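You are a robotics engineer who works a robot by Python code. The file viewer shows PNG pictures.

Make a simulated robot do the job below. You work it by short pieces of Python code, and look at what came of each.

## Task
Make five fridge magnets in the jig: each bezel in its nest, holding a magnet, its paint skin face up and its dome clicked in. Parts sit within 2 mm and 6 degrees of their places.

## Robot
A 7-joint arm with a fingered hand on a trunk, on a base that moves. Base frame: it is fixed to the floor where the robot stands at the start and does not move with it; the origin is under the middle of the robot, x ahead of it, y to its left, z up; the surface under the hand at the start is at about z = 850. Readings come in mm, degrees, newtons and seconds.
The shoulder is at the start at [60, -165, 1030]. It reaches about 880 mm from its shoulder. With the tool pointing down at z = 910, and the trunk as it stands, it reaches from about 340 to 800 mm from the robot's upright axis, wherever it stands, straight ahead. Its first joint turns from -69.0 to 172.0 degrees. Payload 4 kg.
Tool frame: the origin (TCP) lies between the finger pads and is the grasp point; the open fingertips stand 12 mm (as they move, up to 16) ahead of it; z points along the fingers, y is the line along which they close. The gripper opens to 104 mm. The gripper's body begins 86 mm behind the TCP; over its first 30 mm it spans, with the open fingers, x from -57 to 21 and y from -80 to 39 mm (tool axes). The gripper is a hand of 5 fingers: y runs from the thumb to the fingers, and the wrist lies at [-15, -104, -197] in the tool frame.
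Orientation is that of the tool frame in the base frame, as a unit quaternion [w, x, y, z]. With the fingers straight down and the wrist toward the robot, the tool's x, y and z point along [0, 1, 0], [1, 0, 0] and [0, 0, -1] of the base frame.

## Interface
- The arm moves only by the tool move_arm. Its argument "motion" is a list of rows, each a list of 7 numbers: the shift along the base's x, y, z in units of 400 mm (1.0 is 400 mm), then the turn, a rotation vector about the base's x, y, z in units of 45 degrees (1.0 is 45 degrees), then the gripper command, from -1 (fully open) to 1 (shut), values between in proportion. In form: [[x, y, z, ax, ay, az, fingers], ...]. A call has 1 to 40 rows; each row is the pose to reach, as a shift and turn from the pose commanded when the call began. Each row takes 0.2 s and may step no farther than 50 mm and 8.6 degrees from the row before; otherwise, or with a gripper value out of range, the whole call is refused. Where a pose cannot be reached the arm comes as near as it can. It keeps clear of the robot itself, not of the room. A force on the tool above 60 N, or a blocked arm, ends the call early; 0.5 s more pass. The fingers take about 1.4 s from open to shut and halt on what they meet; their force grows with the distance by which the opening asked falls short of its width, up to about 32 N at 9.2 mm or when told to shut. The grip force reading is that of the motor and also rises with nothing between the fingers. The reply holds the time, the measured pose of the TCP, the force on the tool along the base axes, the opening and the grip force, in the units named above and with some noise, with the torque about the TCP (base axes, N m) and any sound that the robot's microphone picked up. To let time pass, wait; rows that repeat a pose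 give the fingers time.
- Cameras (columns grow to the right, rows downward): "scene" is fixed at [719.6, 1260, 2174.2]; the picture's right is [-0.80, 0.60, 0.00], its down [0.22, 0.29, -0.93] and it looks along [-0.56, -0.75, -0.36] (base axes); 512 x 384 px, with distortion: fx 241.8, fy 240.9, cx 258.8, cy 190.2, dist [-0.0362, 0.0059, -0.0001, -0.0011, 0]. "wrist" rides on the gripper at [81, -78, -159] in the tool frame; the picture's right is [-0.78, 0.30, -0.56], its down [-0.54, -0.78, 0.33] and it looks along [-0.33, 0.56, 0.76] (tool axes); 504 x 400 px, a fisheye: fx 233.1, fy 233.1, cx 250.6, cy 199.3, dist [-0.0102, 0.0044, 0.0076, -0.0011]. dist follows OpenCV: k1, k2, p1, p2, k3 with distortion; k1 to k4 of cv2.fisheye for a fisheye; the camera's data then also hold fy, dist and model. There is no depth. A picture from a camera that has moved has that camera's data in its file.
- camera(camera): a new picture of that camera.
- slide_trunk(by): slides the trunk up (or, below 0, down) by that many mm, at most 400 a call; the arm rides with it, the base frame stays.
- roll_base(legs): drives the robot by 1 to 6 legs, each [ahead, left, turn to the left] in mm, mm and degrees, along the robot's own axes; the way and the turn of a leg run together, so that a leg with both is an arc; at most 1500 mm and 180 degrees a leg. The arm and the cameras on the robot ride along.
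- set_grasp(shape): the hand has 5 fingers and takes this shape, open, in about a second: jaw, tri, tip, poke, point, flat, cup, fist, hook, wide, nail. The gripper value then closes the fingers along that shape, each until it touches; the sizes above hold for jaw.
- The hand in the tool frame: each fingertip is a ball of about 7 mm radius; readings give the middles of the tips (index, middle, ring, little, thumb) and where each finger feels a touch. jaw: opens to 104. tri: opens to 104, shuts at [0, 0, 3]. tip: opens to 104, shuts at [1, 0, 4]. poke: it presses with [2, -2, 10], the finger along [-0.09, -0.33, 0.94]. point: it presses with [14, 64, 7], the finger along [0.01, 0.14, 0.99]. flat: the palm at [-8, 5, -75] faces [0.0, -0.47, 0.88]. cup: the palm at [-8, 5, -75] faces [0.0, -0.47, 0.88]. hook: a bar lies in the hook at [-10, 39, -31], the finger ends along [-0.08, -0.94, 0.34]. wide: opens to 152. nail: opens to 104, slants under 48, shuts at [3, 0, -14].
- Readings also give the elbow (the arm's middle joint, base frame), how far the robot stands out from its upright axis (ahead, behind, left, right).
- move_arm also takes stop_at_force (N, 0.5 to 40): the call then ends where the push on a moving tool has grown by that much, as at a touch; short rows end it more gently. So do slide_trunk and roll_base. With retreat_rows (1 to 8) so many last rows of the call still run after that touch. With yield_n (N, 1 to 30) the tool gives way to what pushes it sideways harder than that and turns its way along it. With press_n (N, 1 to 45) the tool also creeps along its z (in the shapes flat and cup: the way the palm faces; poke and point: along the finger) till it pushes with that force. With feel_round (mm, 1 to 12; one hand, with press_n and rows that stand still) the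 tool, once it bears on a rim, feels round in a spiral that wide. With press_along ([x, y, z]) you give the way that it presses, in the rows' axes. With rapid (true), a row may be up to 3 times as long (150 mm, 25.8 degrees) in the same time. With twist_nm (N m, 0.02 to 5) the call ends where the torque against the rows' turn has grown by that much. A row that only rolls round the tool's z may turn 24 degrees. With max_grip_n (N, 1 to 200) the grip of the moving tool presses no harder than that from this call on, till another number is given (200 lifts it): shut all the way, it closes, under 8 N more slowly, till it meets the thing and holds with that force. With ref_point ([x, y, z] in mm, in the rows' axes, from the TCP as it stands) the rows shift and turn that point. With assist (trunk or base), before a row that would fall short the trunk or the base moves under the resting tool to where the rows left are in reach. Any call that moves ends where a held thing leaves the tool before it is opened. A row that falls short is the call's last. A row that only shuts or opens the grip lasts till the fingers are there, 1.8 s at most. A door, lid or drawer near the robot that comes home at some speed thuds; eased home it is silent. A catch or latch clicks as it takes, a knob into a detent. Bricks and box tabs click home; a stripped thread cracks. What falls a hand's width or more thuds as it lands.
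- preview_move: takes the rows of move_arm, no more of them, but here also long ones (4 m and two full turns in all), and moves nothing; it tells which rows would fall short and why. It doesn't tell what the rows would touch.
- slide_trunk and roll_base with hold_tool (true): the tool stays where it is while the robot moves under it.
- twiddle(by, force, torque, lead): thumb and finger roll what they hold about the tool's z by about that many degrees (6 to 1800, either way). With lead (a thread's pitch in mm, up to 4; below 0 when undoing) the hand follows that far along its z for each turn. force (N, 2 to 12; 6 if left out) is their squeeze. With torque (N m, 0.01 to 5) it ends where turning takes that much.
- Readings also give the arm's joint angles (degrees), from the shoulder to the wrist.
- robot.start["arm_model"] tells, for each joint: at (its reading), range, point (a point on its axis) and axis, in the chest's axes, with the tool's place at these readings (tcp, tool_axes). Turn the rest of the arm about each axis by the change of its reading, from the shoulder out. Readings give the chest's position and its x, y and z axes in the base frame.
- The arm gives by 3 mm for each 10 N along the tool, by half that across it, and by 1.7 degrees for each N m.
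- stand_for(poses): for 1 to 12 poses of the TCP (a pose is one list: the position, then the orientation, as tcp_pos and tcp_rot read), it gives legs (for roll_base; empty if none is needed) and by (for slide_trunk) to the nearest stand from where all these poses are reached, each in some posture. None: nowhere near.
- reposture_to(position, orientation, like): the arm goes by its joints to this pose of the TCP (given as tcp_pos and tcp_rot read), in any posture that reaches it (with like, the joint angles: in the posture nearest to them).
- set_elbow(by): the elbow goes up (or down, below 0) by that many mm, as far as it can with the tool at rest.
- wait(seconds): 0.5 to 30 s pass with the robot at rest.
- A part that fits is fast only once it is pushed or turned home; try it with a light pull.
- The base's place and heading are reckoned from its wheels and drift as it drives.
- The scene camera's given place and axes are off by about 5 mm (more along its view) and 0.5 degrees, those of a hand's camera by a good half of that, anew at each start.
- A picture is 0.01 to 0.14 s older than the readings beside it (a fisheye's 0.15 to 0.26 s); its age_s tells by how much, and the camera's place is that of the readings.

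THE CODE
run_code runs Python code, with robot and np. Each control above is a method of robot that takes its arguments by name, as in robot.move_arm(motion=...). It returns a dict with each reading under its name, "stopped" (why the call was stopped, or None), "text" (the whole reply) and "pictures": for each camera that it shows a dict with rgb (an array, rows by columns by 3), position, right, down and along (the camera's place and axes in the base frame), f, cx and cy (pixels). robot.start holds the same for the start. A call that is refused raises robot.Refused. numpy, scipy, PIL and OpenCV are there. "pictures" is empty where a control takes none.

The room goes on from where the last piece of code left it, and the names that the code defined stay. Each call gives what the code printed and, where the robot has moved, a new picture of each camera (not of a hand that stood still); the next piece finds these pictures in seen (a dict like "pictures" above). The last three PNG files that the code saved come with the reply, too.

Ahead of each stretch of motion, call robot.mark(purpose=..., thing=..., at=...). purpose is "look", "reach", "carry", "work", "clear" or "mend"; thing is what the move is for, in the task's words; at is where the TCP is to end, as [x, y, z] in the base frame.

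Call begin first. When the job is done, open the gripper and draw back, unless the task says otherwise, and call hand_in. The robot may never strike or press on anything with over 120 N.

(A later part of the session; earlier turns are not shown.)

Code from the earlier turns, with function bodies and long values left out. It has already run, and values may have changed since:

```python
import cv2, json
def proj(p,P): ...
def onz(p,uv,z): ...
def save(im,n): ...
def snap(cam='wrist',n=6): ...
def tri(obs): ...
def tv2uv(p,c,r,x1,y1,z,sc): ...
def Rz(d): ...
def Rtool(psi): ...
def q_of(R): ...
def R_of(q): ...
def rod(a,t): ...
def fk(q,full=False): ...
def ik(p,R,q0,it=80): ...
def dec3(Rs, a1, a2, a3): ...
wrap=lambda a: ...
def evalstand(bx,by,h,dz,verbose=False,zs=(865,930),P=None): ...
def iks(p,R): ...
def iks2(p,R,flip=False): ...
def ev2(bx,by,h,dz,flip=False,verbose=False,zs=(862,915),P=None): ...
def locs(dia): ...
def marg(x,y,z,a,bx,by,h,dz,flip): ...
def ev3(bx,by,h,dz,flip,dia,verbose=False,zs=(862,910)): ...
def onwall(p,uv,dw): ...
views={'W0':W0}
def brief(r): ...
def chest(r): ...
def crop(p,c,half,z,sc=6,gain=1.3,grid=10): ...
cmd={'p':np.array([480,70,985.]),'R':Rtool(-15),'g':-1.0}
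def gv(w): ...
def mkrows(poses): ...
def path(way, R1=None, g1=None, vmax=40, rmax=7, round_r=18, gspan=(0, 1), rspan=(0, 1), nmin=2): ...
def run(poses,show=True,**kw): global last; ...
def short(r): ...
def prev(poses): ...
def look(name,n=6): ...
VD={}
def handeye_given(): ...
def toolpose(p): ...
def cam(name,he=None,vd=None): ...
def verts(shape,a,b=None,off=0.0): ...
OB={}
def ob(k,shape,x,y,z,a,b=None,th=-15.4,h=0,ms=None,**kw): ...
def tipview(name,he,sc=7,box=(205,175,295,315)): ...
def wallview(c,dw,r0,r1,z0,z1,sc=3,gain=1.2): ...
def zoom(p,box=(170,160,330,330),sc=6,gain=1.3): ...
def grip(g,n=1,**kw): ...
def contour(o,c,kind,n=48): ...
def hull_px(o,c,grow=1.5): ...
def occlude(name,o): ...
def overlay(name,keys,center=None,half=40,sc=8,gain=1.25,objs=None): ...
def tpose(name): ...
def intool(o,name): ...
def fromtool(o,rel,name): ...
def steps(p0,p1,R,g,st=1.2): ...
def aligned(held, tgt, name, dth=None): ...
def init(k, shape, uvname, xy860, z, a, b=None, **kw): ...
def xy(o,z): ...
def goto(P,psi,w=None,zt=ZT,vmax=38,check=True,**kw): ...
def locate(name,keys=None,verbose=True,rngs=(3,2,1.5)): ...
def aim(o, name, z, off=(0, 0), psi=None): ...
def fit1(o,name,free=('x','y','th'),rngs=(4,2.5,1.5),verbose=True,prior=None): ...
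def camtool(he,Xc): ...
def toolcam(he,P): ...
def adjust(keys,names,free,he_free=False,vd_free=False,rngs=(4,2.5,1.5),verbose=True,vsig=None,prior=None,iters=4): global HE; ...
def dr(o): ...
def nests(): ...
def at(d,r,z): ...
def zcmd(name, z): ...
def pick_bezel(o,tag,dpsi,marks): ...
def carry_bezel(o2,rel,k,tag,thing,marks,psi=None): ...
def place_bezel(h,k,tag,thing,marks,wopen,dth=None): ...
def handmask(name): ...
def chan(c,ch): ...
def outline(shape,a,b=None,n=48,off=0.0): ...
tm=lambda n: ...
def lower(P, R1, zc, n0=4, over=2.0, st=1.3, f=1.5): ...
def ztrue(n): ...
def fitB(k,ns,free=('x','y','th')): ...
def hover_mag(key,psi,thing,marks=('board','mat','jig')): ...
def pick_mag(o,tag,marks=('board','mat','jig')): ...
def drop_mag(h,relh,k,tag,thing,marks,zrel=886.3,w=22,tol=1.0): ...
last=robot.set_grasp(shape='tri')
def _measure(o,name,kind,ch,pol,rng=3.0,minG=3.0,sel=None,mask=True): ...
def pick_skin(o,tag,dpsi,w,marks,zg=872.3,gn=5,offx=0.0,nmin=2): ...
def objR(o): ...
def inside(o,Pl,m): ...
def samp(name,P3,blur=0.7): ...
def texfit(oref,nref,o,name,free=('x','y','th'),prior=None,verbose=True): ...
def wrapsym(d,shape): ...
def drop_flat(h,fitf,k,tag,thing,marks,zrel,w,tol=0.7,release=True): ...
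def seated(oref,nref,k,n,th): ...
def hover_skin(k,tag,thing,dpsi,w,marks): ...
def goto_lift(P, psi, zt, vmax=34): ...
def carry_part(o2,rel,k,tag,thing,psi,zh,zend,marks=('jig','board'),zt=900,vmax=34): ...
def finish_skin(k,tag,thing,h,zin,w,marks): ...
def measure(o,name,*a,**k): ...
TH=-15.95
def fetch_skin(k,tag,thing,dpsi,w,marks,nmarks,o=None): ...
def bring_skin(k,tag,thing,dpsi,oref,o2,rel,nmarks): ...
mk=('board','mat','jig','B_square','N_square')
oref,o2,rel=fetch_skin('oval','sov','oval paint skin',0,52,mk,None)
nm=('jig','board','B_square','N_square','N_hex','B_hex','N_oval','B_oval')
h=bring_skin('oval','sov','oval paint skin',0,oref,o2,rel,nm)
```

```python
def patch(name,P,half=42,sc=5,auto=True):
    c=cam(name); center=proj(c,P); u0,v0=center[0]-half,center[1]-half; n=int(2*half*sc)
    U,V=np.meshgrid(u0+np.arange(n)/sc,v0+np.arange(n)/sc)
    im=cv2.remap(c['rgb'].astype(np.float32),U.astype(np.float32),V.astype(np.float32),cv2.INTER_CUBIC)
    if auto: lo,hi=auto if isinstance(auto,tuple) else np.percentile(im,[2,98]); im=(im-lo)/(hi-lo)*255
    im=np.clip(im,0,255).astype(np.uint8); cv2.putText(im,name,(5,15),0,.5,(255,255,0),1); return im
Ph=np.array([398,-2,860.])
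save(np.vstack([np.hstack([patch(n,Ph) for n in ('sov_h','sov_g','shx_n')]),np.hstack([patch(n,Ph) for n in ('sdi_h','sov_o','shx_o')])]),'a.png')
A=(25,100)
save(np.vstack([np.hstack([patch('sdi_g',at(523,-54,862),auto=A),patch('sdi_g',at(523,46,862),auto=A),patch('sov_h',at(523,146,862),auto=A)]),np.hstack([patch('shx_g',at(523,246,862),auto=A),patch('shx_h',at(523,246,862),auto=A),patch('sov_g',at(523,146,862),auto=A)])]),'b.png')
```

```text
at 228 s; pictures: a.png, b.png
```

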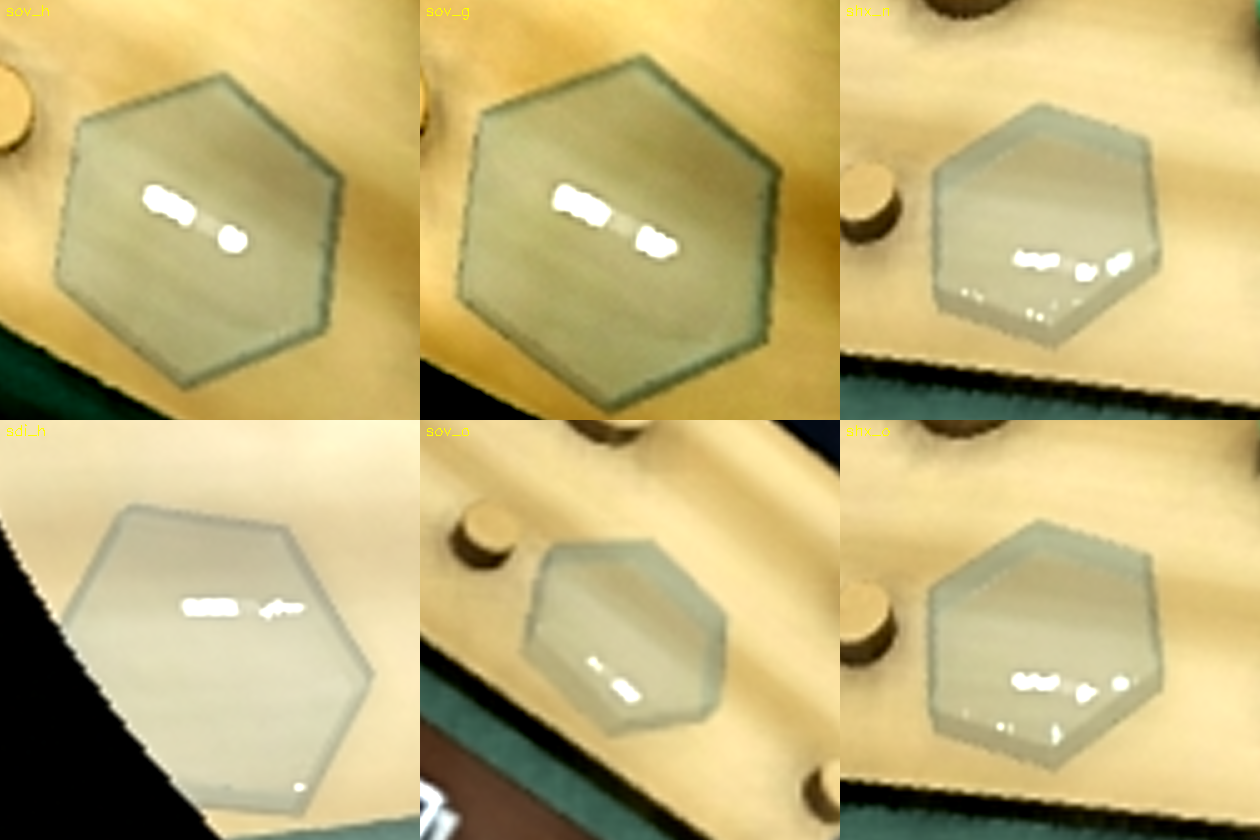

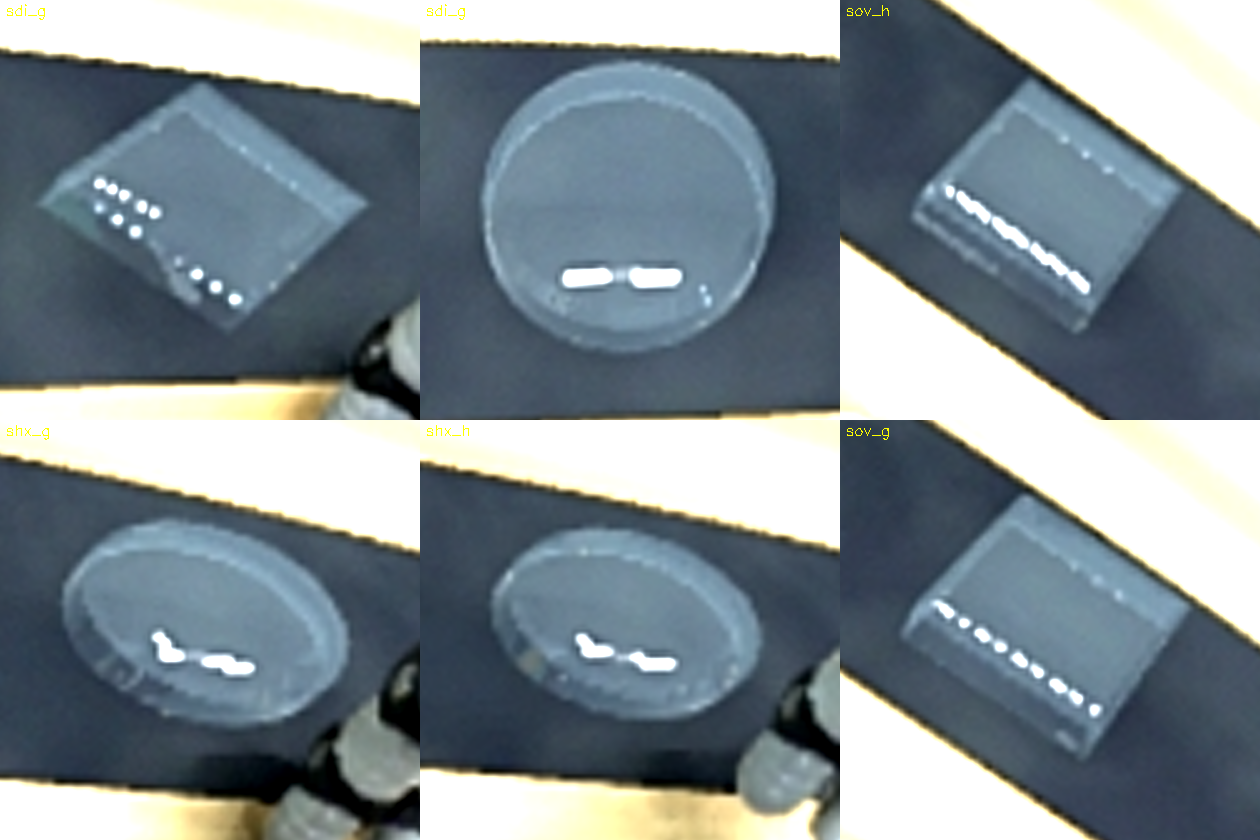

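```python
def dome(k,shape,P,a,b,th,ms,z0):
    ob('d_'+k,shape,P[0],P[1],z0+8,a,b,th=th,h=8,ms=ms,sig=0.4,n=96,z0=z0)
msM=[('sil','gray',-1,{'minG':2.0})]
dome('hex','hex',(398,-2),23,None,0,[('sil','warm',1,{'minG':2.5})],858)
dome('diamond','diamond',at(523,-54,0),35,25.5,TH,msM,859)
dome('round','round',at(523,46,0),24.5,None,TH,msM,859)
dome('square','square',at(523,146,0),22,None,TH,msM,859)
dome('oval','oval',at(523,246,0),30.5,20.5,TH,msM,859)
allv=[n for n in views if n in VD and not n.startswith('W') and np.abs(VD[n]).sum()>0]
def good(k,maxd=260):
    o=OB['d_'+k]; out=[]
    for n in allv:
        c=cam(n); P=np.array([o['x'],o['y'],o['z']]); uv=proj(c,P)
        if np.linalg.norm(c['position']-P)>maxd or not(25<uv[0]<480 and 20<uv[1]<380) or np.hypot(uv[0]-250,uv[1]-200)>235: continue
        q=proj(c,contour(o,c,'sil')[0]).round().astype(int); 
        if (handmask(n)[np.clip(q[:,1],0,399),np.clip(q[:,0],0,503)]>0).mean()>0.85: out.append(n)
    return out
GV={k:good(k) for k in ('hex','diamond','round','square','oval')}
for k in GV: print(k,len(GV[k]),GV[k])
```

```text
hex 25 ['bhx_n', 'bhx_p', 'bhx_o', 'bov_p', 'bov_o', 'm3_h', 'm3_g', 'm3_c', 'm4_h', 'm4_g', 'm4_c', 'm4_n', 'm4_p0', 'm4_o', 'sro_h', 'sro_c', 'sro_n', 'shx_n', 'shx_p0', 'shx_p1', 'shx_p2', 'shx_o', 'sov_h', 'sov_g', 'sov_c']
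diamond 11 ['bhx_h', 'bhx_c', 'bov_c', 'bro_h', 'bro_c', 'ssq_h', 'ssq_g', 'ssq_c', 'sdi_h', 'sdi_g', 'sdi_c']
round 10 ['bov_h', 'bov_c', 'bro_h', 'bro_c', 'm4_h', 'm4_g', 'm4_c', 'sdi_h', 'sdi_g', 'sdi_c']
square 8 ['bdi_h', 'bdi_c', 'bov_h', 'bov_c', 'm3_c', 'sov_h', 'sov_g', 'sov_c']
oval 13 ['bsq_h', 'bsq_g', 'bdi_h', 'bdi_c', 'sro_h', 'sro_g', 'sro_c', 'sro_n', 'sro2_g', 'sro2_c', 'shx_h', 'shx_g', 'shx_c']
at 228 s; pictures: none, as the robot has not moved
```

```python
for k in GV:
    o=OB['d_'+k]; vs=[n for n in GV[k] if n not in ('bsq_h','bsq_g')]
    adjust(['d_'+k],vs,['x','y','th'],rngs=(5,3,2))
    adjust(['d_'+k],vs,['x','y','th','z','h','a','b'],rngs=(2.5,2,1.5,1.2))
    print('   bottom',round(o['z']-o['h'],2), dr(o))
save(np.vstack([np.hstack([overlay(n,['d_'+k],half=42,sc=5,gain=g) for n,k,g in (('sov_g','hex',1.2),('shx_n','hex',1.2),('sdi_g','diamond',2.2))]),np.hstack([overlay(n,['d_'+k],half=42,sc=5,gain=2.2) for n,k in (('sdi_g','round'),('sov_g','square'),('shx_g','oval'))])]),'a.png')
```

```text
d_hex x=394.21(0.01) y=-0.61(0.01) th=2.90(0.09) | 25 fits, worst [(1.11, 'bhx_p'), (1.11, 'bov_p')]
d_hex x=393.94(0.02) y=-0.48(0.01) th=2.94(0.08) z=866.89(0.05) h=8.13(0.08) a=22.86(0.01) | 25 fits, worst [(0.71, 'bov_p'), (0.8, 'bhx_p')]
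   bottom 858.76 [378.91 107.8 ]
d_diamond x=488.78(0.02) y=-195.53(0.03) th=-15.36(0.10) | 11 fits, worst [(0.78, 'ssq_g'), (1.2, 'bhx_c')]
d_diamond x=488.39(0.02) y=-194.49(0.03) th=-15.93(0.08) z=869.24(0.06) h=8.56(0.11) a=33.96(0.07) b=25.11(0.05) | 11 fits, worst [(0.3, 'bro_h'), (0.63, 'bhx_h')]
   bottom 860.69 [523.03 -52.79]
d_round x=516.75(0.03) y=-99.35(0.02) | 10 fits, worst [(0.99, 'bro_h'), (1.2, 'bro_c')]
d_round x=515.84(0.03) y=-98.82(0.02) z=868.88(0.07) h=8.29(0.13) a=24.10(0.02) | 10 fits, worst [(0.32, 'bov_h'), (0.63, 'bro_h')]
   bottom 860.6 [523.14  46.74]
d_square x=543.59(0.03) y=-2.31(0.03) th=-15.96(0.12) | 8 fits, worst [(0.9, 'sov_g'), (1.2, 'bdi_c')]
d_square x=543.47(0.03) y=-2.39(0.02) th=-15.94(0.10) z=868.97(0.07) h=8.60(0.11) a=21.54(0.02) | 8 fits, worst [(0.42, 'bdi_h'), (0.47, 'bdi_c')]
   bottom 860.37 [523.21 147.04]
d_oval x=572.18(0.03) y=93.26(0.03) th=-15.77(0.16) | 11 fits, worst [(1.27, 'bdi_c'), (1.33, 'bdi_h')]
d_oval x=571.21(0.03) y=93.61(0.03) th=-15.87(0.13) z=868.75(0.07) h=8.90(0.14) a=30.05(0.03) b=20.15(0.06) | 11 fits, worst [(0.19, 'sro2_c'), (0.76, 'bdi_c')]
   bottom 859.86 [523.49 246.97]
at 228 s; pictures: a.png
```

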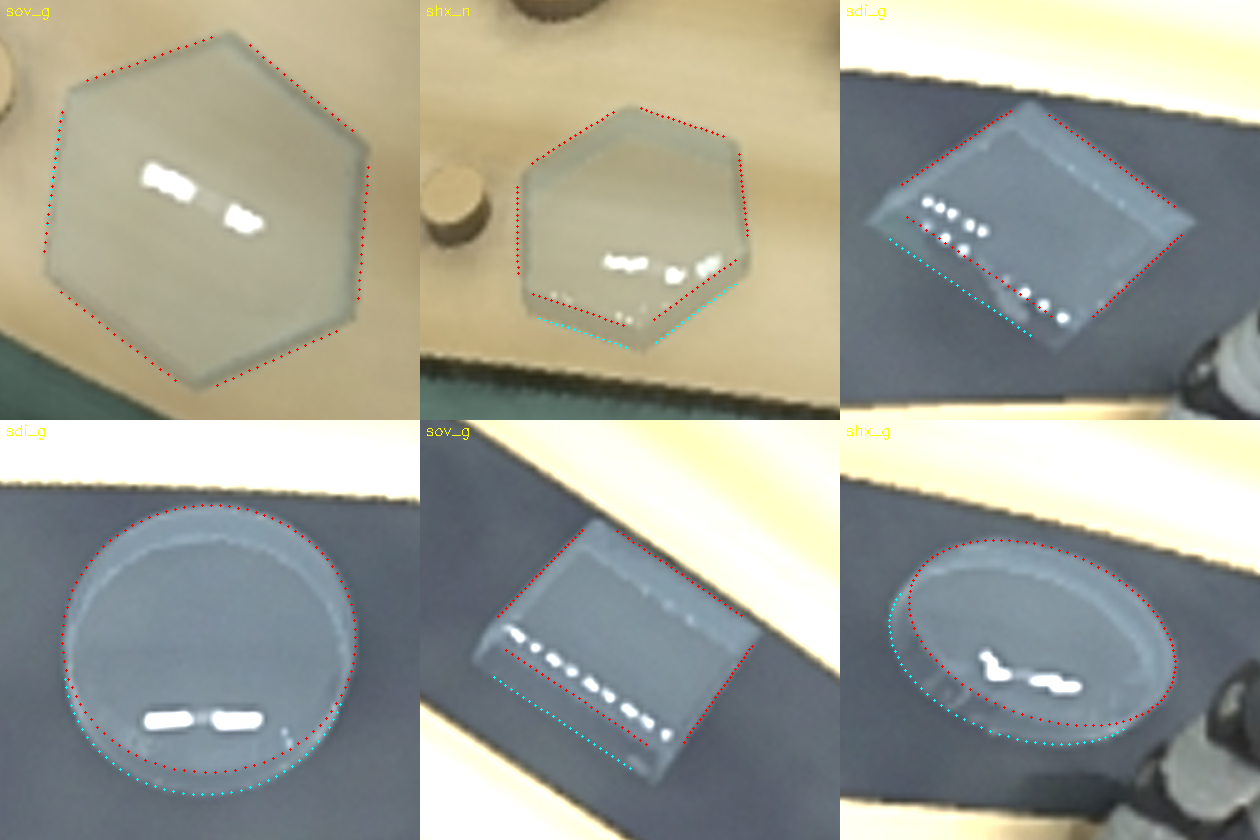

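```python
adjust(['d_hex'],['sro_h','sro_c','shx_n','shx_p0','shx_o','sov_h','sov_g','sov_c','sov_n','sov_o'],['x','y','th','z','h','a'],rngs=(2,1.5,1.2))
def hover_dome(k,tag,thing,dpsi,w,marks,zt=906,zh=897):
    o=OB['d_'+k]; psi=(o['th'] if k!='round' else TH)+dpsi; T=xy(o,zh)-Rtool(psi)@[0,-.3,0]
    robot.mark(purpose='reach',thing=thing,at=[T[0],T[1],o['z']+3])
    goto(T,psi,w,zt=zt,vmax=36)
    n=tag+'_h'; look(n); locate(n,list(marks)); o1=fit1(o,n,rngs=(3,2,1.5)); print(intool(o1,n))
    moved=np.hypot(o1['x']-o['x'],o1['y']-o['y'])
    save(overlay(n,[],objs=[o1],half=50,sc=6,gain=1.2 if k=='hex' else 2.0),'h.png')
    M=measure(o1,n,*o['ms'][0][:3],rng=1.0,minG=2)
    assert moved<1.8 and len(M['idx'])>45,(moved,len(M['idx']))
    return o1
mk=('board','mat','jig','B_square','N_square')
o=hover_dome('hex','dhx','hex dome',-30,58,mk)
```

```text
d_hex x=393.99(0.02) y=-0.45(0.02) th=3.00(0.13) z=866.89(0.07) h=8.18(0.12) a=22.84(0.02) | 10 fits, worst [(0.2, 'sro_h'), (0.3, 'shx_n')]
time: 230.1 | tcp_pos: [394.4, -1.8, 896.4] | tcp_rot: [-0.005, 0.85, 0.526, -0.001] | wrist_force: [-0.1, -0.4, -1.1] | moment: [-0.01, -0.05, 0.02] | width: 57.9 | gripper_force: 0.0 | fingertips: [[8.9, 35.6, 3.8], [-9.1, 35.8, 3.9], [-24.5, -6.7, -54.5], [-36.4, -8.7, -61.8], [-0.5, -37.5, 2.9]] | joint angles: [10.8, 46.1, -47.8, 113.0, 1.6, -76.9, 82.2] | joints allow a turn about the tool's z of: [60.0, -70.0]
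dhx_h VD [ 1.42 -0.    0.05  0.05  0.03  0.02] [('board', 120), ('mat', 87), ('jig', 93), ('B_square', 48), ('N_square', 72)]
_t x=394.02(0.07) y=-0.63(0.07) th=3.17(0.50) | dhx_h:82/0.11
(array([-1.24773391,  0.25027535, 29.42057551]), np.float64(29.74435620470993))
at 230 s; pictures: scene, wrist, h.png
```

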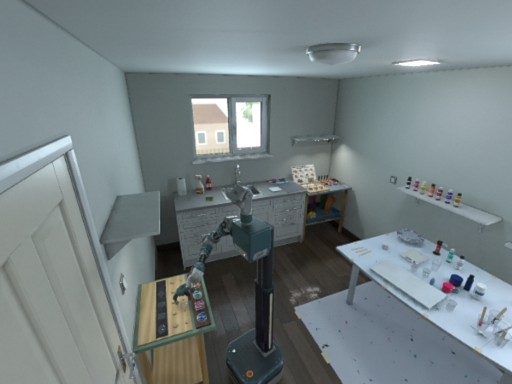

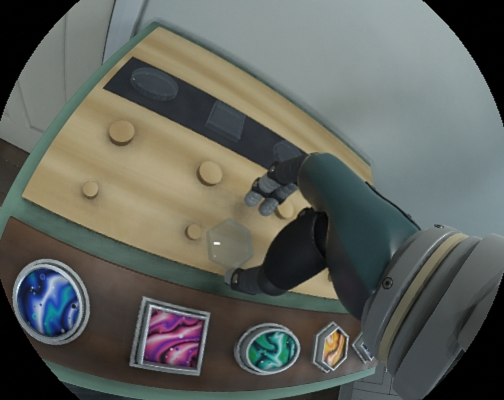

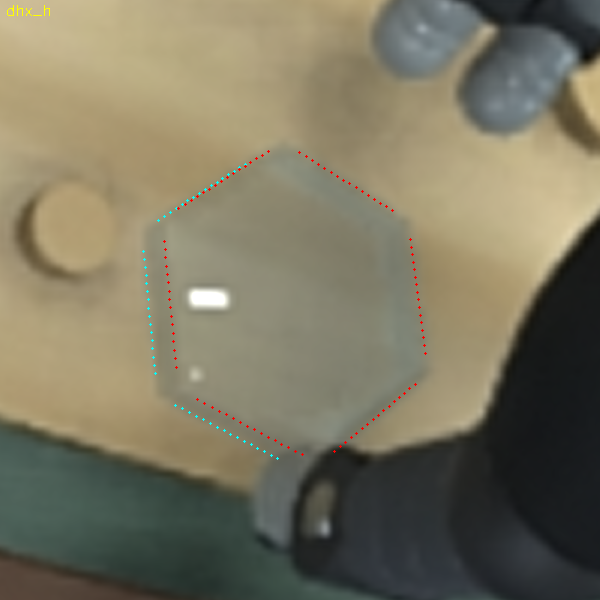

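```python
def pick_dome(o,tag,dpsi,w,marks,zg,gn=7):
    n=tag+'_h'
    P,R1=aim(o,n,zcmd(n,zg),(0,-0.3),None if dpsi is None else o['th']+dpsi); print('corr',(P-cmd['p']).round(2))
    run(path([P+[0,0,12],P],R1,gv(w),vmax=11,round_r=5,rspan=(0,.5),gspan=(0,.45)),stop_at_force=2.5); cmd['p'][:2]=P[:2]
    touched=bool(last['stopped']) or last['wrist_force'][2]>1.6
    n=tag+'_g'; look(n,4); locate(n,list(marks)); o1=fit1(o,n,rngs=(3,2,1.5)); rel=intool(o1,n); print(rel,ztrue(n),touched)
    assert abs(rel[0][0])<3.5 and abs(rel[0][1])<4
    dz=zg-ztrue(n); dz=dz if (dz<-0.8 and not touched) or dz>1.2 else 0; dx=rel[0][0]; dx=dx if abs(dx)>1.8 else 0
    assert abs(dz)<4
    P=cmd['p']+[0,0,dz]+cmd['R'][:,0]*dx
    run(([(P,cmd['R'],cmd['g'])]*2 if dz or dx else [])+[(P,cmd['R'],1.0)],max_grip_n=gn)
    n=tag+'_c'; look(n); locate(n,list(marks)); o2=fit1(o1,n,rngs=(3,2,1.5)); rel=intool(o2,n); print(rel,ztrue(n))
    g=1.2 if o['shape']=='hex' else 2.0
    save(np.hstack([overlay(tag+'_g',[],objs=[o1],half=45,sc=6,gain=g),overlay(tag+'_c',[],objs=[o2],half=45,sc=6,gain=g)]),'c.png')
    return o2,rel
o2,rel=pick_dome(o,'dhx',-30,58,mk,870.5)
```

```text
corr [ -0.3   -1.16 -26.18]
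time: 231.6 | tcp_pos: [394.2, -1.4, 872.1] | tcp_rot: [-0.004, 0.85, 0.526, -0.001] | wrist_force: [-0.5, 0.1, 0.7] | moment: [-0.04, -0.01, -0.04] | width: 57.9 | gripper_force: 0.1 | fingertips: [[8.9, 35.6, 3.8], [-9.1, 35.8, 3.9], [-24.5, -6.7, -54.5], [-36.4, -8.7, -61.8], [-0.5, -37.5, 2.9]] | touch: [-, [-12.5, 34.3, 13.0], -, -, -] | joint angles: [9.7, 44.5, -48.5, 108.7, -0.7, -73.4, 83.0] | joints allow a turn about the tool's z of: [100.0, -70.0]
dhx_g VD [-1.4   0.2  -0.58  0.07  0.03  0.03] [('board', 117), ('mat', 87), ('jig', 61), ('B_square', 45), ('N_square', 72)]
_t x=394.04(0.07) y=-0.75(0.07) th=3.10(0.48) | dhx_g:80/0.10
(array([0.53920238, 0.16194645, 3.88573299]), np.float64(29.676363709942596)) 871.4385787139022 False
time: 233.3 | tcp_pos: [394.6, -1.2, 871.8] | tcp_rot: [-0.003, 0.851, 0.525, 0.001] | wrist_force: [0.5, -1.3, 2.8] | mean force: [0.81, -0.64, 3.16] | moment: [-0.02, -0.06, 0.02] | width: 41.8 | gripper_force: 6.8 | fingertips: [[9.1, 26.5, 3.5], [-9.5, 27.2, 4.2], [-24.7, -7.3, -57.3], [-36.4, -8.0, -63.1], [-0.2, -28.9, 2.6]] | touch: [[10.3, 25.4, 7.4], [-9.8, 22.4, 5.7], -, -, [1.4, -25.0, 4.5]] | joint angles: [9.6, 44.5, -48.5, 108.7, -1.0, -73.2, 83.1] | joints allow a turn about the tool's z of: [100.0, -70.0]
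dhx_c VD [-0.01 -0.26 -0.2  -0.06 -0.07 -0.05] [('board', 118), ('mat', 87), ('jig', 55), ('B_square', 44), ('N_square', 72)]
_t x=395.22(0.11) y=-1.55(0.08) th=3.94(0.58) | dhx_c:49/0.09
(array([-0.39317488,  0.21602444,  3.15090963]), np.float64(30.570015797176683)) 870.9225657153085
at 233 s; pictures: scene, wrist, c.png
```

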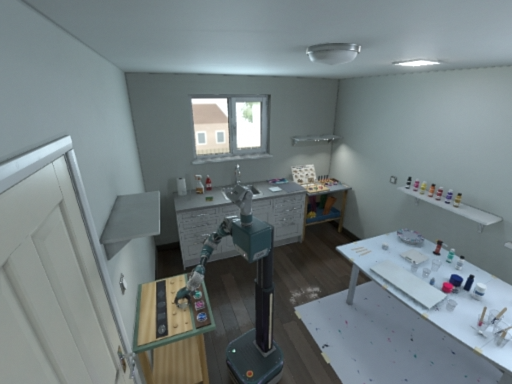

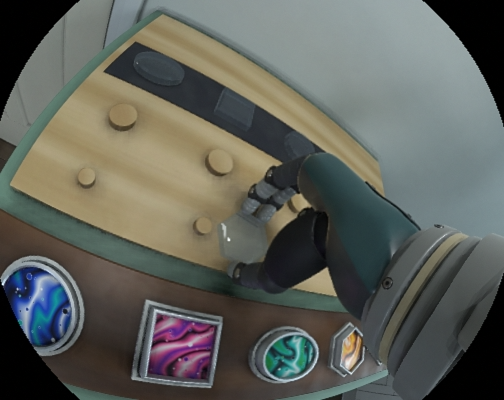

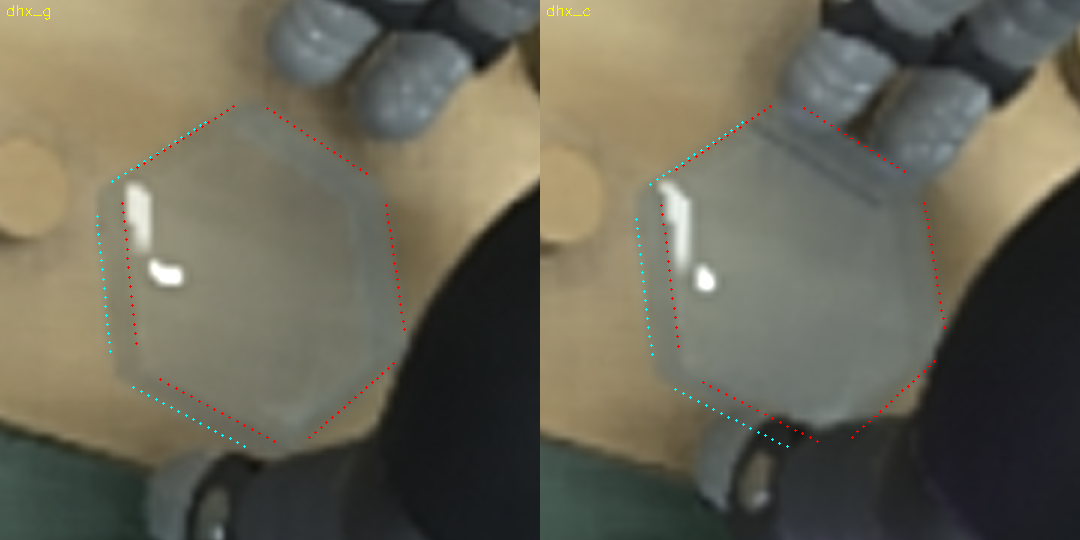

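```python
nm=('jig','board','B_oval','B_diamond','N_oval','N_diamond','N_hex','B_hex')
def bring_dome(k,tag,thing,dpsi,o2,rel,nmarks,zt=904):
    B=OB['B_'+k]; psi=TH+dpsi if k=='round' else TH+dpsi+wrapsym(B['th']-rel[1]-TH-dpsi,k)
    OB['d_'+k]['t1']=tm(tag+'_c')
    n=carry_part(o2,rel,k,tag,thing,psi,899,891,nmarks,zt=zt,vmax=34)
    h=fromtool(o2,rel,n); print(h['x']-B['x'],h['y']-B['y'],h['th']-B['th'])
    save(np.hstack([overlay(n,[],objs=[h],half=45,sc=7,gain=1.5),patch(n,[h['x'],h['y'],h['z']],45,7)]),'a.png')
    return h
h=bring_dome('hex','dhx','hex dome',-30,o2,rel,nm)
```

```text
time: 236.1 | tcp_pos: [255.1, -128.1, 899.5] | tcp_rot: [-0.002, 0.926, 0.378, 0.002] | wrist_force: [0.8, 0.0, -0.8] | moment: [-0.01, 0.0, -0.01] | width: 39.6 | gripper_force: 7.2 | fingertips: [[9.1, 26.5, 3.5], [-7.9, 26.6, 3.9], [-24.6, -4.4, -65.8], [-37.1, -5.3, -70.5], [-0.2, -28.9, 2.6]] | touch: [[9.5, 22.5, 3.9], [-7.8, 21.3, 4.4], -, -, [-0.3, -22.8, 3.6]] | joint angles: [-16.4, 70.6, -39.4, 125.6, -2.3, -73.9, 114.3] | joints allow a turn about the tool's z of: [80.0, -330.0]
dhx_n VD [-0.22  1.9   0.16 -0.02 -0.1  -0.04] [('jig', 60), ('board', 98), ('B_oval', 48), ('N_oval', 87), ('N_hex', 40), ('B_hex', 10)]
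0.6179818461592106 1.7734106297655359 0.6479685820535206
at 236 s; pictures: scene, wrist, a.png
```

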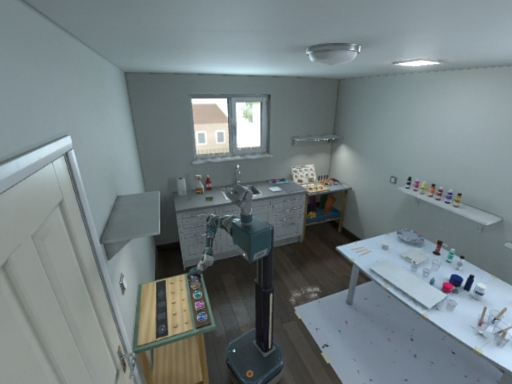

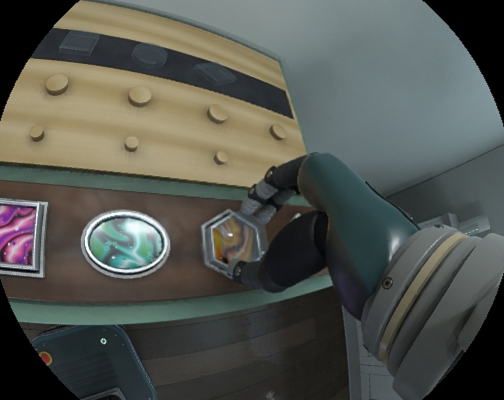

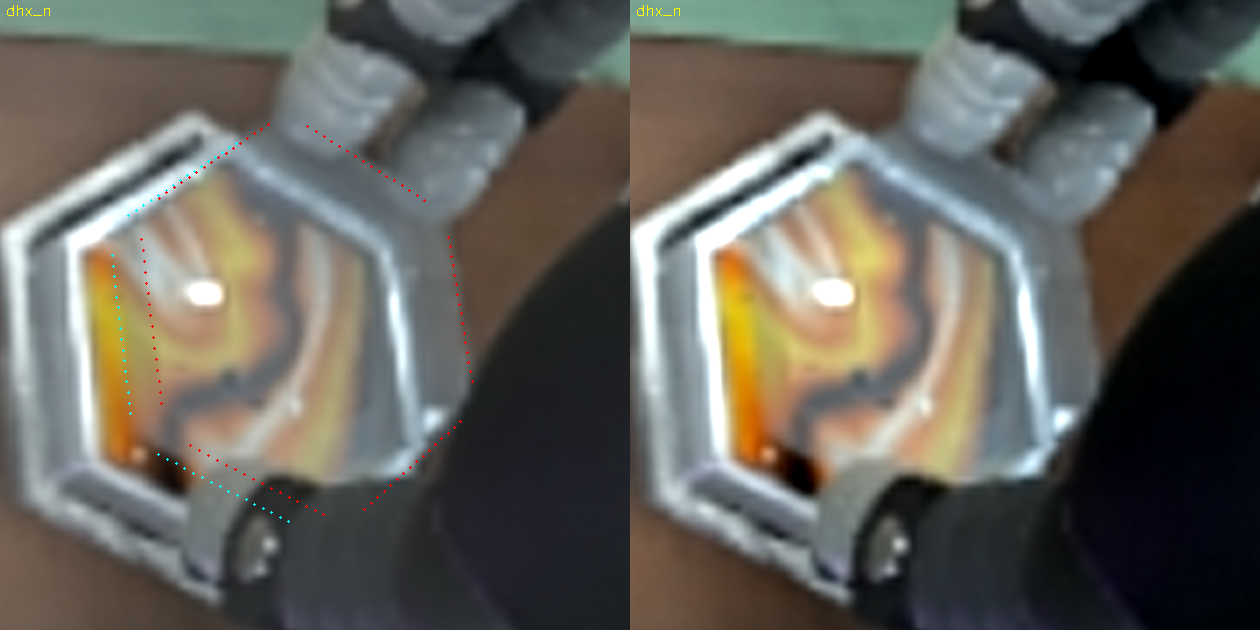

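```python
def domefit(h,n,verbose=True):
    occ=views[n].pop('occ',None)
    o=dict(h,ms=[('sil','blue',-1,{'minG':2.0})],t1=1e9,sig=0.4)
    f=fit1(o,n,rngs=(2.2,1.6,1.3),prior={'x':(h['x'],1.0),'y':(h['y'],1.0),'th':(h['th'],0.8)} if h['shape']!='round' else {'x':(h['x'],1.0),'y':(h['y'],1.0)},verbose=verbose)
    f['M']=measure(f,n,'sil','blue',-1,rng=1.2,minG=2.0)
    if occ is not None: views[n]['occ']=occ
    return f
def showfit(f,n,half=45,sc=8,gain=1.5,objs=()):
    im=overlay(n,[],objs=[f]+list(objs),center=proj(cam(n),[f['x'],f['y'],f['z']]),half=half,sc=sc,gain=gain); c=proj(cam(n),[f['x'],f['y'],f['z']])-half
    for q in f['M']['tg']: cv2.circle(im,tuple(int(round(v)) for v in (q-c)*sc),2,(0,255,0),-1)
    return im
n='dhx_n'; r_=intool(h,n); r_[0][2]=3.7; r_[0][:2]+=0.55*np.array([-.5,.48]); h1=fromtool(h,r_,n)
f=domefit(h1,n); print(intool(h1,n),intool(f,n)); save(showfit(f,n),'a.png')
```

```text
_t x=256.56(0.19) y=-127.64(0.10) th=-15.37(0.58) | dhx_n:34/0.19
(array([-0.66817488,  0.48002444,  3.7       ]), np.float64(30.570015797176683)) (array([-0.55639811,  0.99267546,  3.6996853 ]), np.float64(30.077268257257998))
at 236 s; pictures: a.png
```

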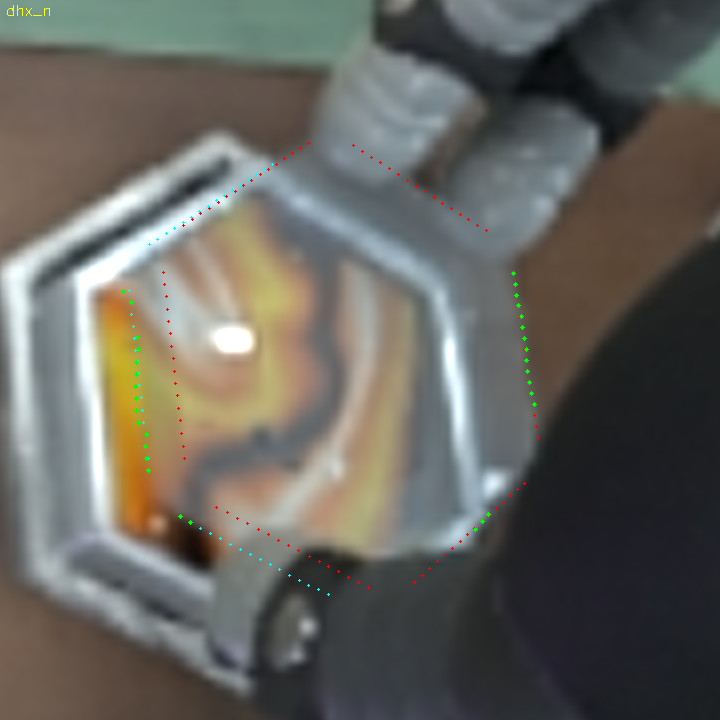

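```python
def lower_dome(h,k,tag,marks,zrel=891.0,tol=0.65):
    n=tag+'_n'; B=OB['B_'+k]; relh=intool(h,n); P,R1=aligned(h,B,n,wrapsym(B['th']-h['th'],k)); print('corr',(P-cmd['p']).round(2))
    zc=cmd['p'][2]-ztrue(n)+zrel; z0=cmd['p'][2]
    run(path([[P[0],P[1],z0-.4*(z0-zc)],[P[0],P[1],zc]],R1,vmax=3.5,round_r=3,rspan=(0,.7)),stop_at_force=2); cmd['p'][:2]=P[:2]
    for it in range(4):
        n=tag+'_p%d'%it; look(n); locate(n,list(marks)); h0=fromtool(h,relh,n); h2=domefit(h0,n)
        e0=np.array([h0['x']-B['x'],h0['y']-B['y']]); e1=np.array([h2['x']-B['x'],h2['y']-B['y']]); e=(e0+e1)/2
        et=wrapsym((h0['th']+h2['th'])/2-B['th'],k); print('err',e0.round(2),e1.round(2),round(et,2),'tcp z',ztrue(n).round(1),'in hand',intool(h2,n)[0].round(2))
        save(showfit(h2,n,objs=[B]),'a.png')
        if np.hypot(*(e0-e1))>1.3: return h2,n,False
        touched=bool(last['stopped']) or last['wrist_force'][2]>1.8
        dz=max(0,ztrue(n)-zrel-0.5) if not touched else -0.7
        if np.hypot(*e)<tol and dz<1.6 and abs(et)<1.2: return h2,n,True
        if it==3: return h2,n,False
        P=cmd['p']-[e[0]*.9,e[1]*.9,dz]; R1=Rz(-et if abs(et)>.7 else 0)@cmd['R']; run([(P,R1,1.0)]*2,stop_at_force=2); cmd['p'][:2]=P[:2]
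h2,n,ok=lower_dome(f,'hex','dhx',nm); print(ok,n)
```

```text
corr [-1.05 -1.11  0.  ]
time: 237.3 | tcp_pos: [255.2, -129.9, 891.0] | tcp_rot: [-0.003, 0.927, 0.375, 0.001] | wrist_force: [-0.4, -0.3, -0.8] | moment: [-0.02, 0.02, 0.01] | width: 39.6 | gripper_force: 6.6 | fingertips: [[9.1, 26.5, 3.5], [-7.9, 26.6, 3.9], [-24.6, -4.4, -65.8], [-37.1, -5.3, -70.5], [-0.2, -28.9, 2.6]] | touch: [[9.3, 22.7, 3.6], [-8.1, 21.6, 4.5], -, -, [0.6, -23.4, 3.3]] | joint angles: [-16.3, 69.5, -39.6, 124.2, -2.8, -73.4, 114.4] | joints allow a turn about the tool's z of: [90.0, -330.0]
dhx_p0 VD [-1.02 -1.19 -0.34 -0.02  0.01  0.  ] [('jig', 56), ('board', 88), ('B_oval', 48), ('N_oval', 80), ('N_hex', 39), ('B_hex', 27)]
_t x=254.14(0.11) y=-130.42(0.11) th=-16.04(0.51) | dhx_p0:45/0.22
err [-0.23 -1.31] [-1.37 -1.68] -0.41 tcp z 890.5 in hand [-1.62  0.46  3.7 ]
time: 237.9 | tcp_pos: [255.8, -129.7, 891.5] | tcp_rot: [-0.003, 0.927, 0.375, 0.001] | wrist_force: [-1.0, -0.2, -0.8] | moment: [-0.03, 0.01, 0.0] | width: 39.6 | gripper_force: 7.3 | fingertips: [[9.1, 26.5, 3.5], [-7.9, 26.6, 3.9], [-24.6, -4.4, -65.8], [-37.1, -5.3, -70.5], [-0.2, -28.9, 2.6]] | touch: [[8.8, 21.2, 4.1], [-8.3, 22.0, 4.4], -, -, [0.3, -23.4, 3.1]] | joint angles: [-16.1, 69.3, -39.6, 124.2, -2.7, -73.7, 114.1] | joints allow a turn about the tool's z of: [90.0, -330.0]
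dhx_p1 VD [-0.09 -0.49 -1.1  -0.01 -0.03  0.04] [('jig', 57), ('board', 88), ('B_oval', 48), ('N_oval', 80), ('N_hex', 38), ('B_hex', 26)]
_t x=253.86(0.13) y=-130.19(0.11) th=-16.17(0.56) | dhx_p1:41/0.23
err [-0.02 -1.08] [-1.65 -1.45] -0.49 tcp z 890.8 in hand [-1.98  0.12  3.7 ]
False dhx_p1
at 238 s; pictures: scene, wrist, a.png
```

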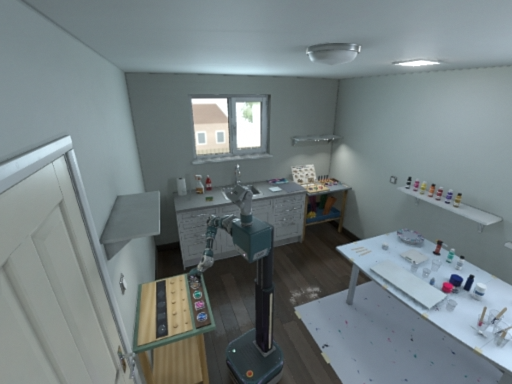

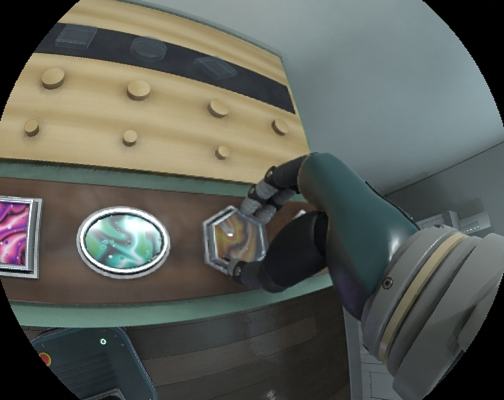

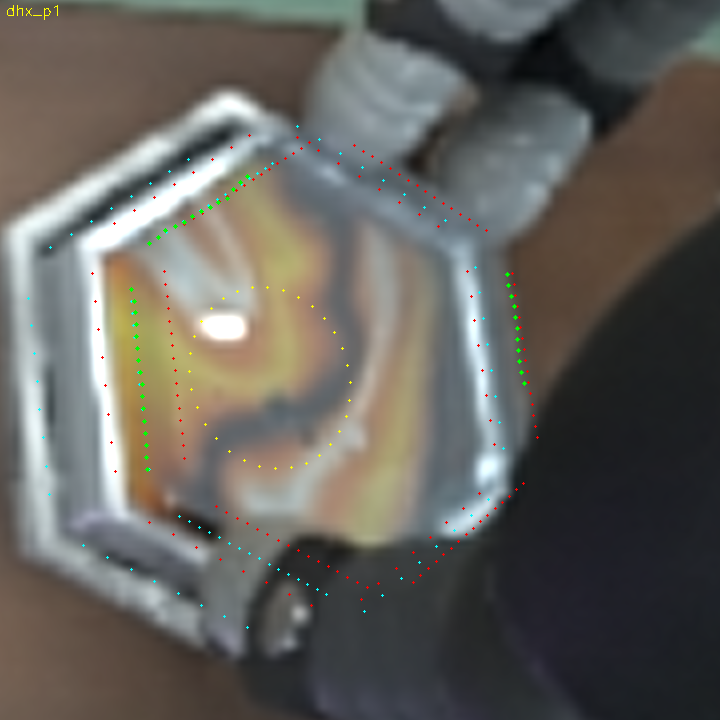

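```python
def rawcrop(n,box=(195,195,280,280),sc=7,lo=20,hi=200,ch=None):
    im=views[n]['rgb'].astype(np.float32); u0,v0,u1,v1=box
    if ch=='sat': im=np.repeat((im.min(2)/(im.max(2)+8)*255)[...,None],3,2); lo,hi=30,255
    im=cv2.resize(im[v0:v1,u0:u1],None,fx=sc,fy=sc,interpolation=cv2.INTER_CUBIC); im=np.clip((im-lo)/(hi-lo)*255,0,255).astype(np.uint8).copy()
    for g in range(0,u1-u0,10):
        for g2 in range(0,v1-v0,10): cv2.circle(im,(g*sc,g2*sc),1,(255,0,0),-1)
    cv2.putText(im,n,(5,15),0,.5,(255,255,0),1); return im
save(np.vstack([np.hstack([rawcrop('dhx_c'),rawcrop('dhx_n')]),np.hstack([rawcrop('dhx_p1'),rawcrop('dhx_p1',ch='sat')])]),'a.png')
for n in ('dhx_n','dhx_p0','dhx_p1','shx_o','sdi_o','sdi_n','dhx_h'):
    occ=views[n].pop('occ',None); b=fit1(OB['B_hex'],n,rngs=(2,1.5))
    if occ is not None: views[n]['occ']=occ
for n in ('dhx_c','dhx_n','dhx_p0','dhx_p1'):
    t,R=tpose(n); c=cam(n); print(n,R.T@(c['position']-t), proj(c,t).round(2))
```

```text
_t x=254.50(0.14) y=-128.12(0.13) th=-16.23(0.75) | dhx_n:34/0.11
_t x=254.33(0.15) y=-127.95(0.14) th=-16.26(0.78) | dhx_p0:32/0.15
_t x=254.33(0.16) y=-128.09(0.14) th=-15.85(0.83) | dhx_p1:30/0.12
_t x=254.50(0.13) y=-128.27(0.13) th=-15.92(0.76) | shx_o:35/0.14
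_t x=255.15(0.08) y=-128.50(0.08) th=-15.70(0.47) | sdi_o:48/0.10
_t x=255.11(0.08) y=-128.55(0.09) th=-15.76(0.49) | sdi_n:48/0.10
_t x=254.37(0.20) y=-129.15(0.22) th=-15.32(1.18) | dhx_h:41/0.10
dhx_c [  80.95989909  -83.05484011 -162.41091488] [247.33 236.69]
dhx_n [  80.96295068  -83.05521718 -162.40943296] [247.33 236.7 ]
dhx_p0 [  80.96509884  -83.05719054 -162.40286138] [247.34 236.69]
dhx_p1 [  80.96958398  -83.05655541 -162.40450999] [247.34 236.7 ]
at 238 s; pictures: a.png
```

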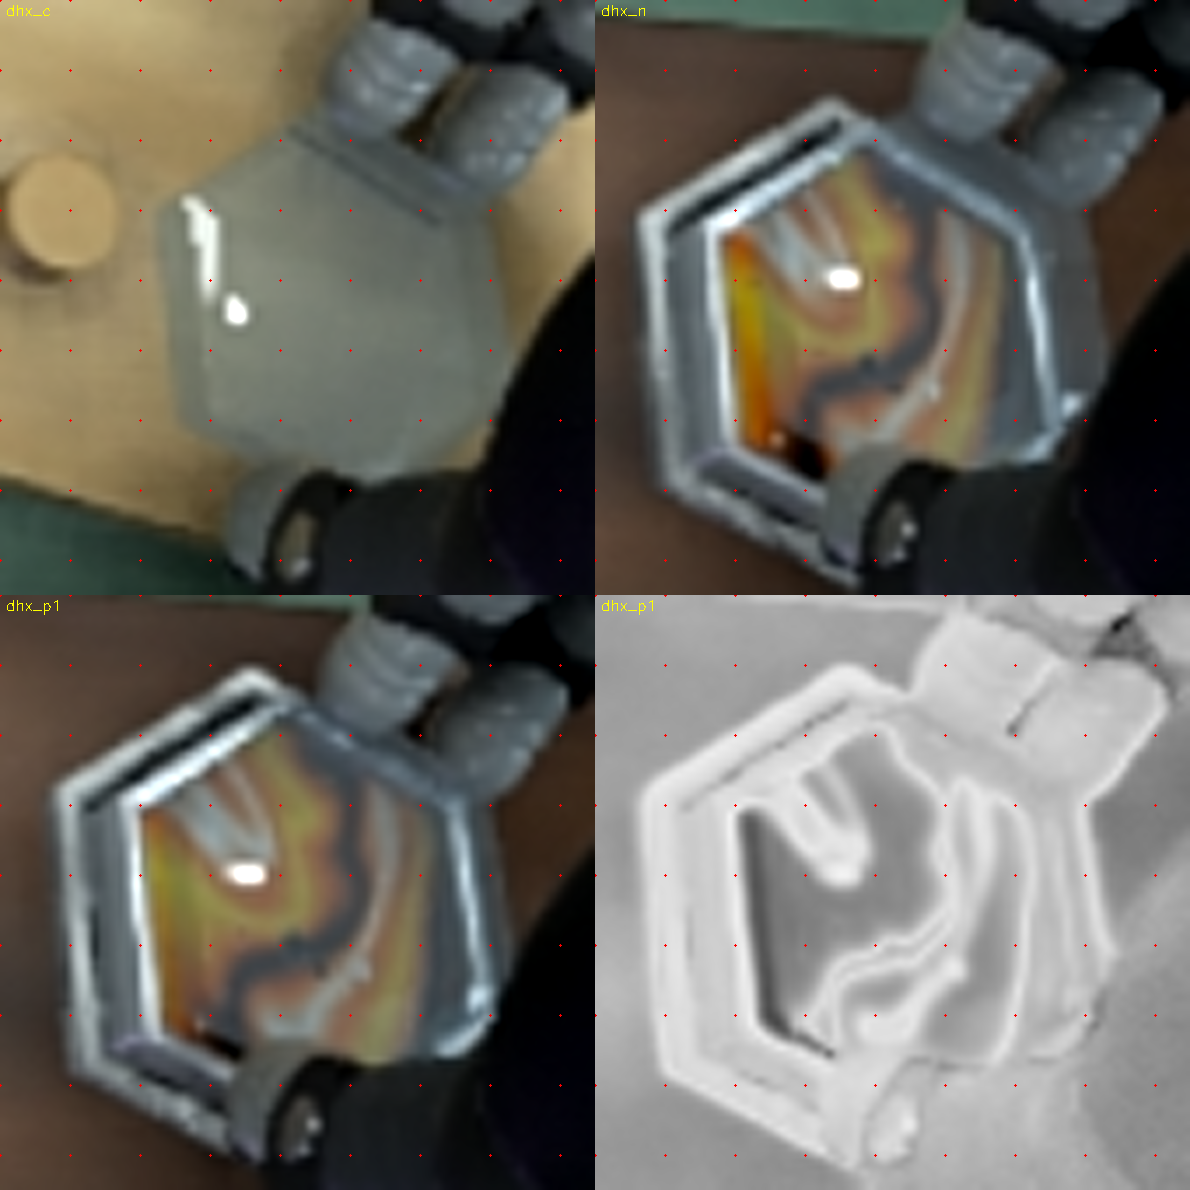

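```python
OB['B_hex'].update(x=255.13,y=-128.5,th=-15.7); B=OB['B_hex']
relh=(np.array([-0.7,0.7,3.7]),30.3)
def where(h,relh,k,n,marks):
    look(n); locate(n,list(marks)); B=OB['B_'+k]; h0=fromtool(h,relh,n); e=np.array([h0['x']-B['x'],h0['y']-B['y']])
    print('err',e.round(2),round(wrapsym(h0['th']-B['th'],k),2),'tcp z',ztrue(n).round(1)); return h0,e
nm=('jig','board','B_oval','N_oval','N_hex')
P=cmd['p']+[-0.1,1.3,0]; run([(P,cmd['R'],1.0)]*2,stop_at_force=2)
h0,e=where(h,relh,'hex','dhx_p2',nm)
save(np.hstack([rawcrop('dhx_p2'),overlay('dhx_p2',[],objs=[h0,B],half=42.5,sc=7)]),'a.png')
```

```text
time: 238.5 | tcp_pos: [255.4, -128.6, 890.1] | tcp_rot: [-0.003, 0.927, 0.375, 0.001] | wrist_force: [-0.3, 0.0, -0.2] | moment: [-0.01, -0.03, 0.03] | width: 39.6 | gripper_force: 7.3 | fingertips: [[9.1, 26.5, 3.5], [-7.9, 26.6, 3.9], [-24.6, -4.4, -65.8], [-37.1, -5.3, -70.5], [-0.2, -28.9, 2.6]] | touch: [[8.6, 21.3, 3.9], [-7.9, 22.0, 3.1], -, -, [0.3, -23.6, 2.8]] | joint angles: [-16.1, 69.0, -39.7, 124.2, -3.0, -73.8, 114.1] | joints allow a turn about the tool's z of: [90.0, -330.0]
dhx_p2 VD [-0.65 -0.57 -0.32  0.01 -0.04 -0.02] [('jig', 61), ('board', 89), ('B_oval', 48), ('N_oval', 88), ('N_hex', 36)]
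err [0.05 0.28] 0.03 tcp z 889.8
at 239 s; pictures: scene, wrist, a.png
```

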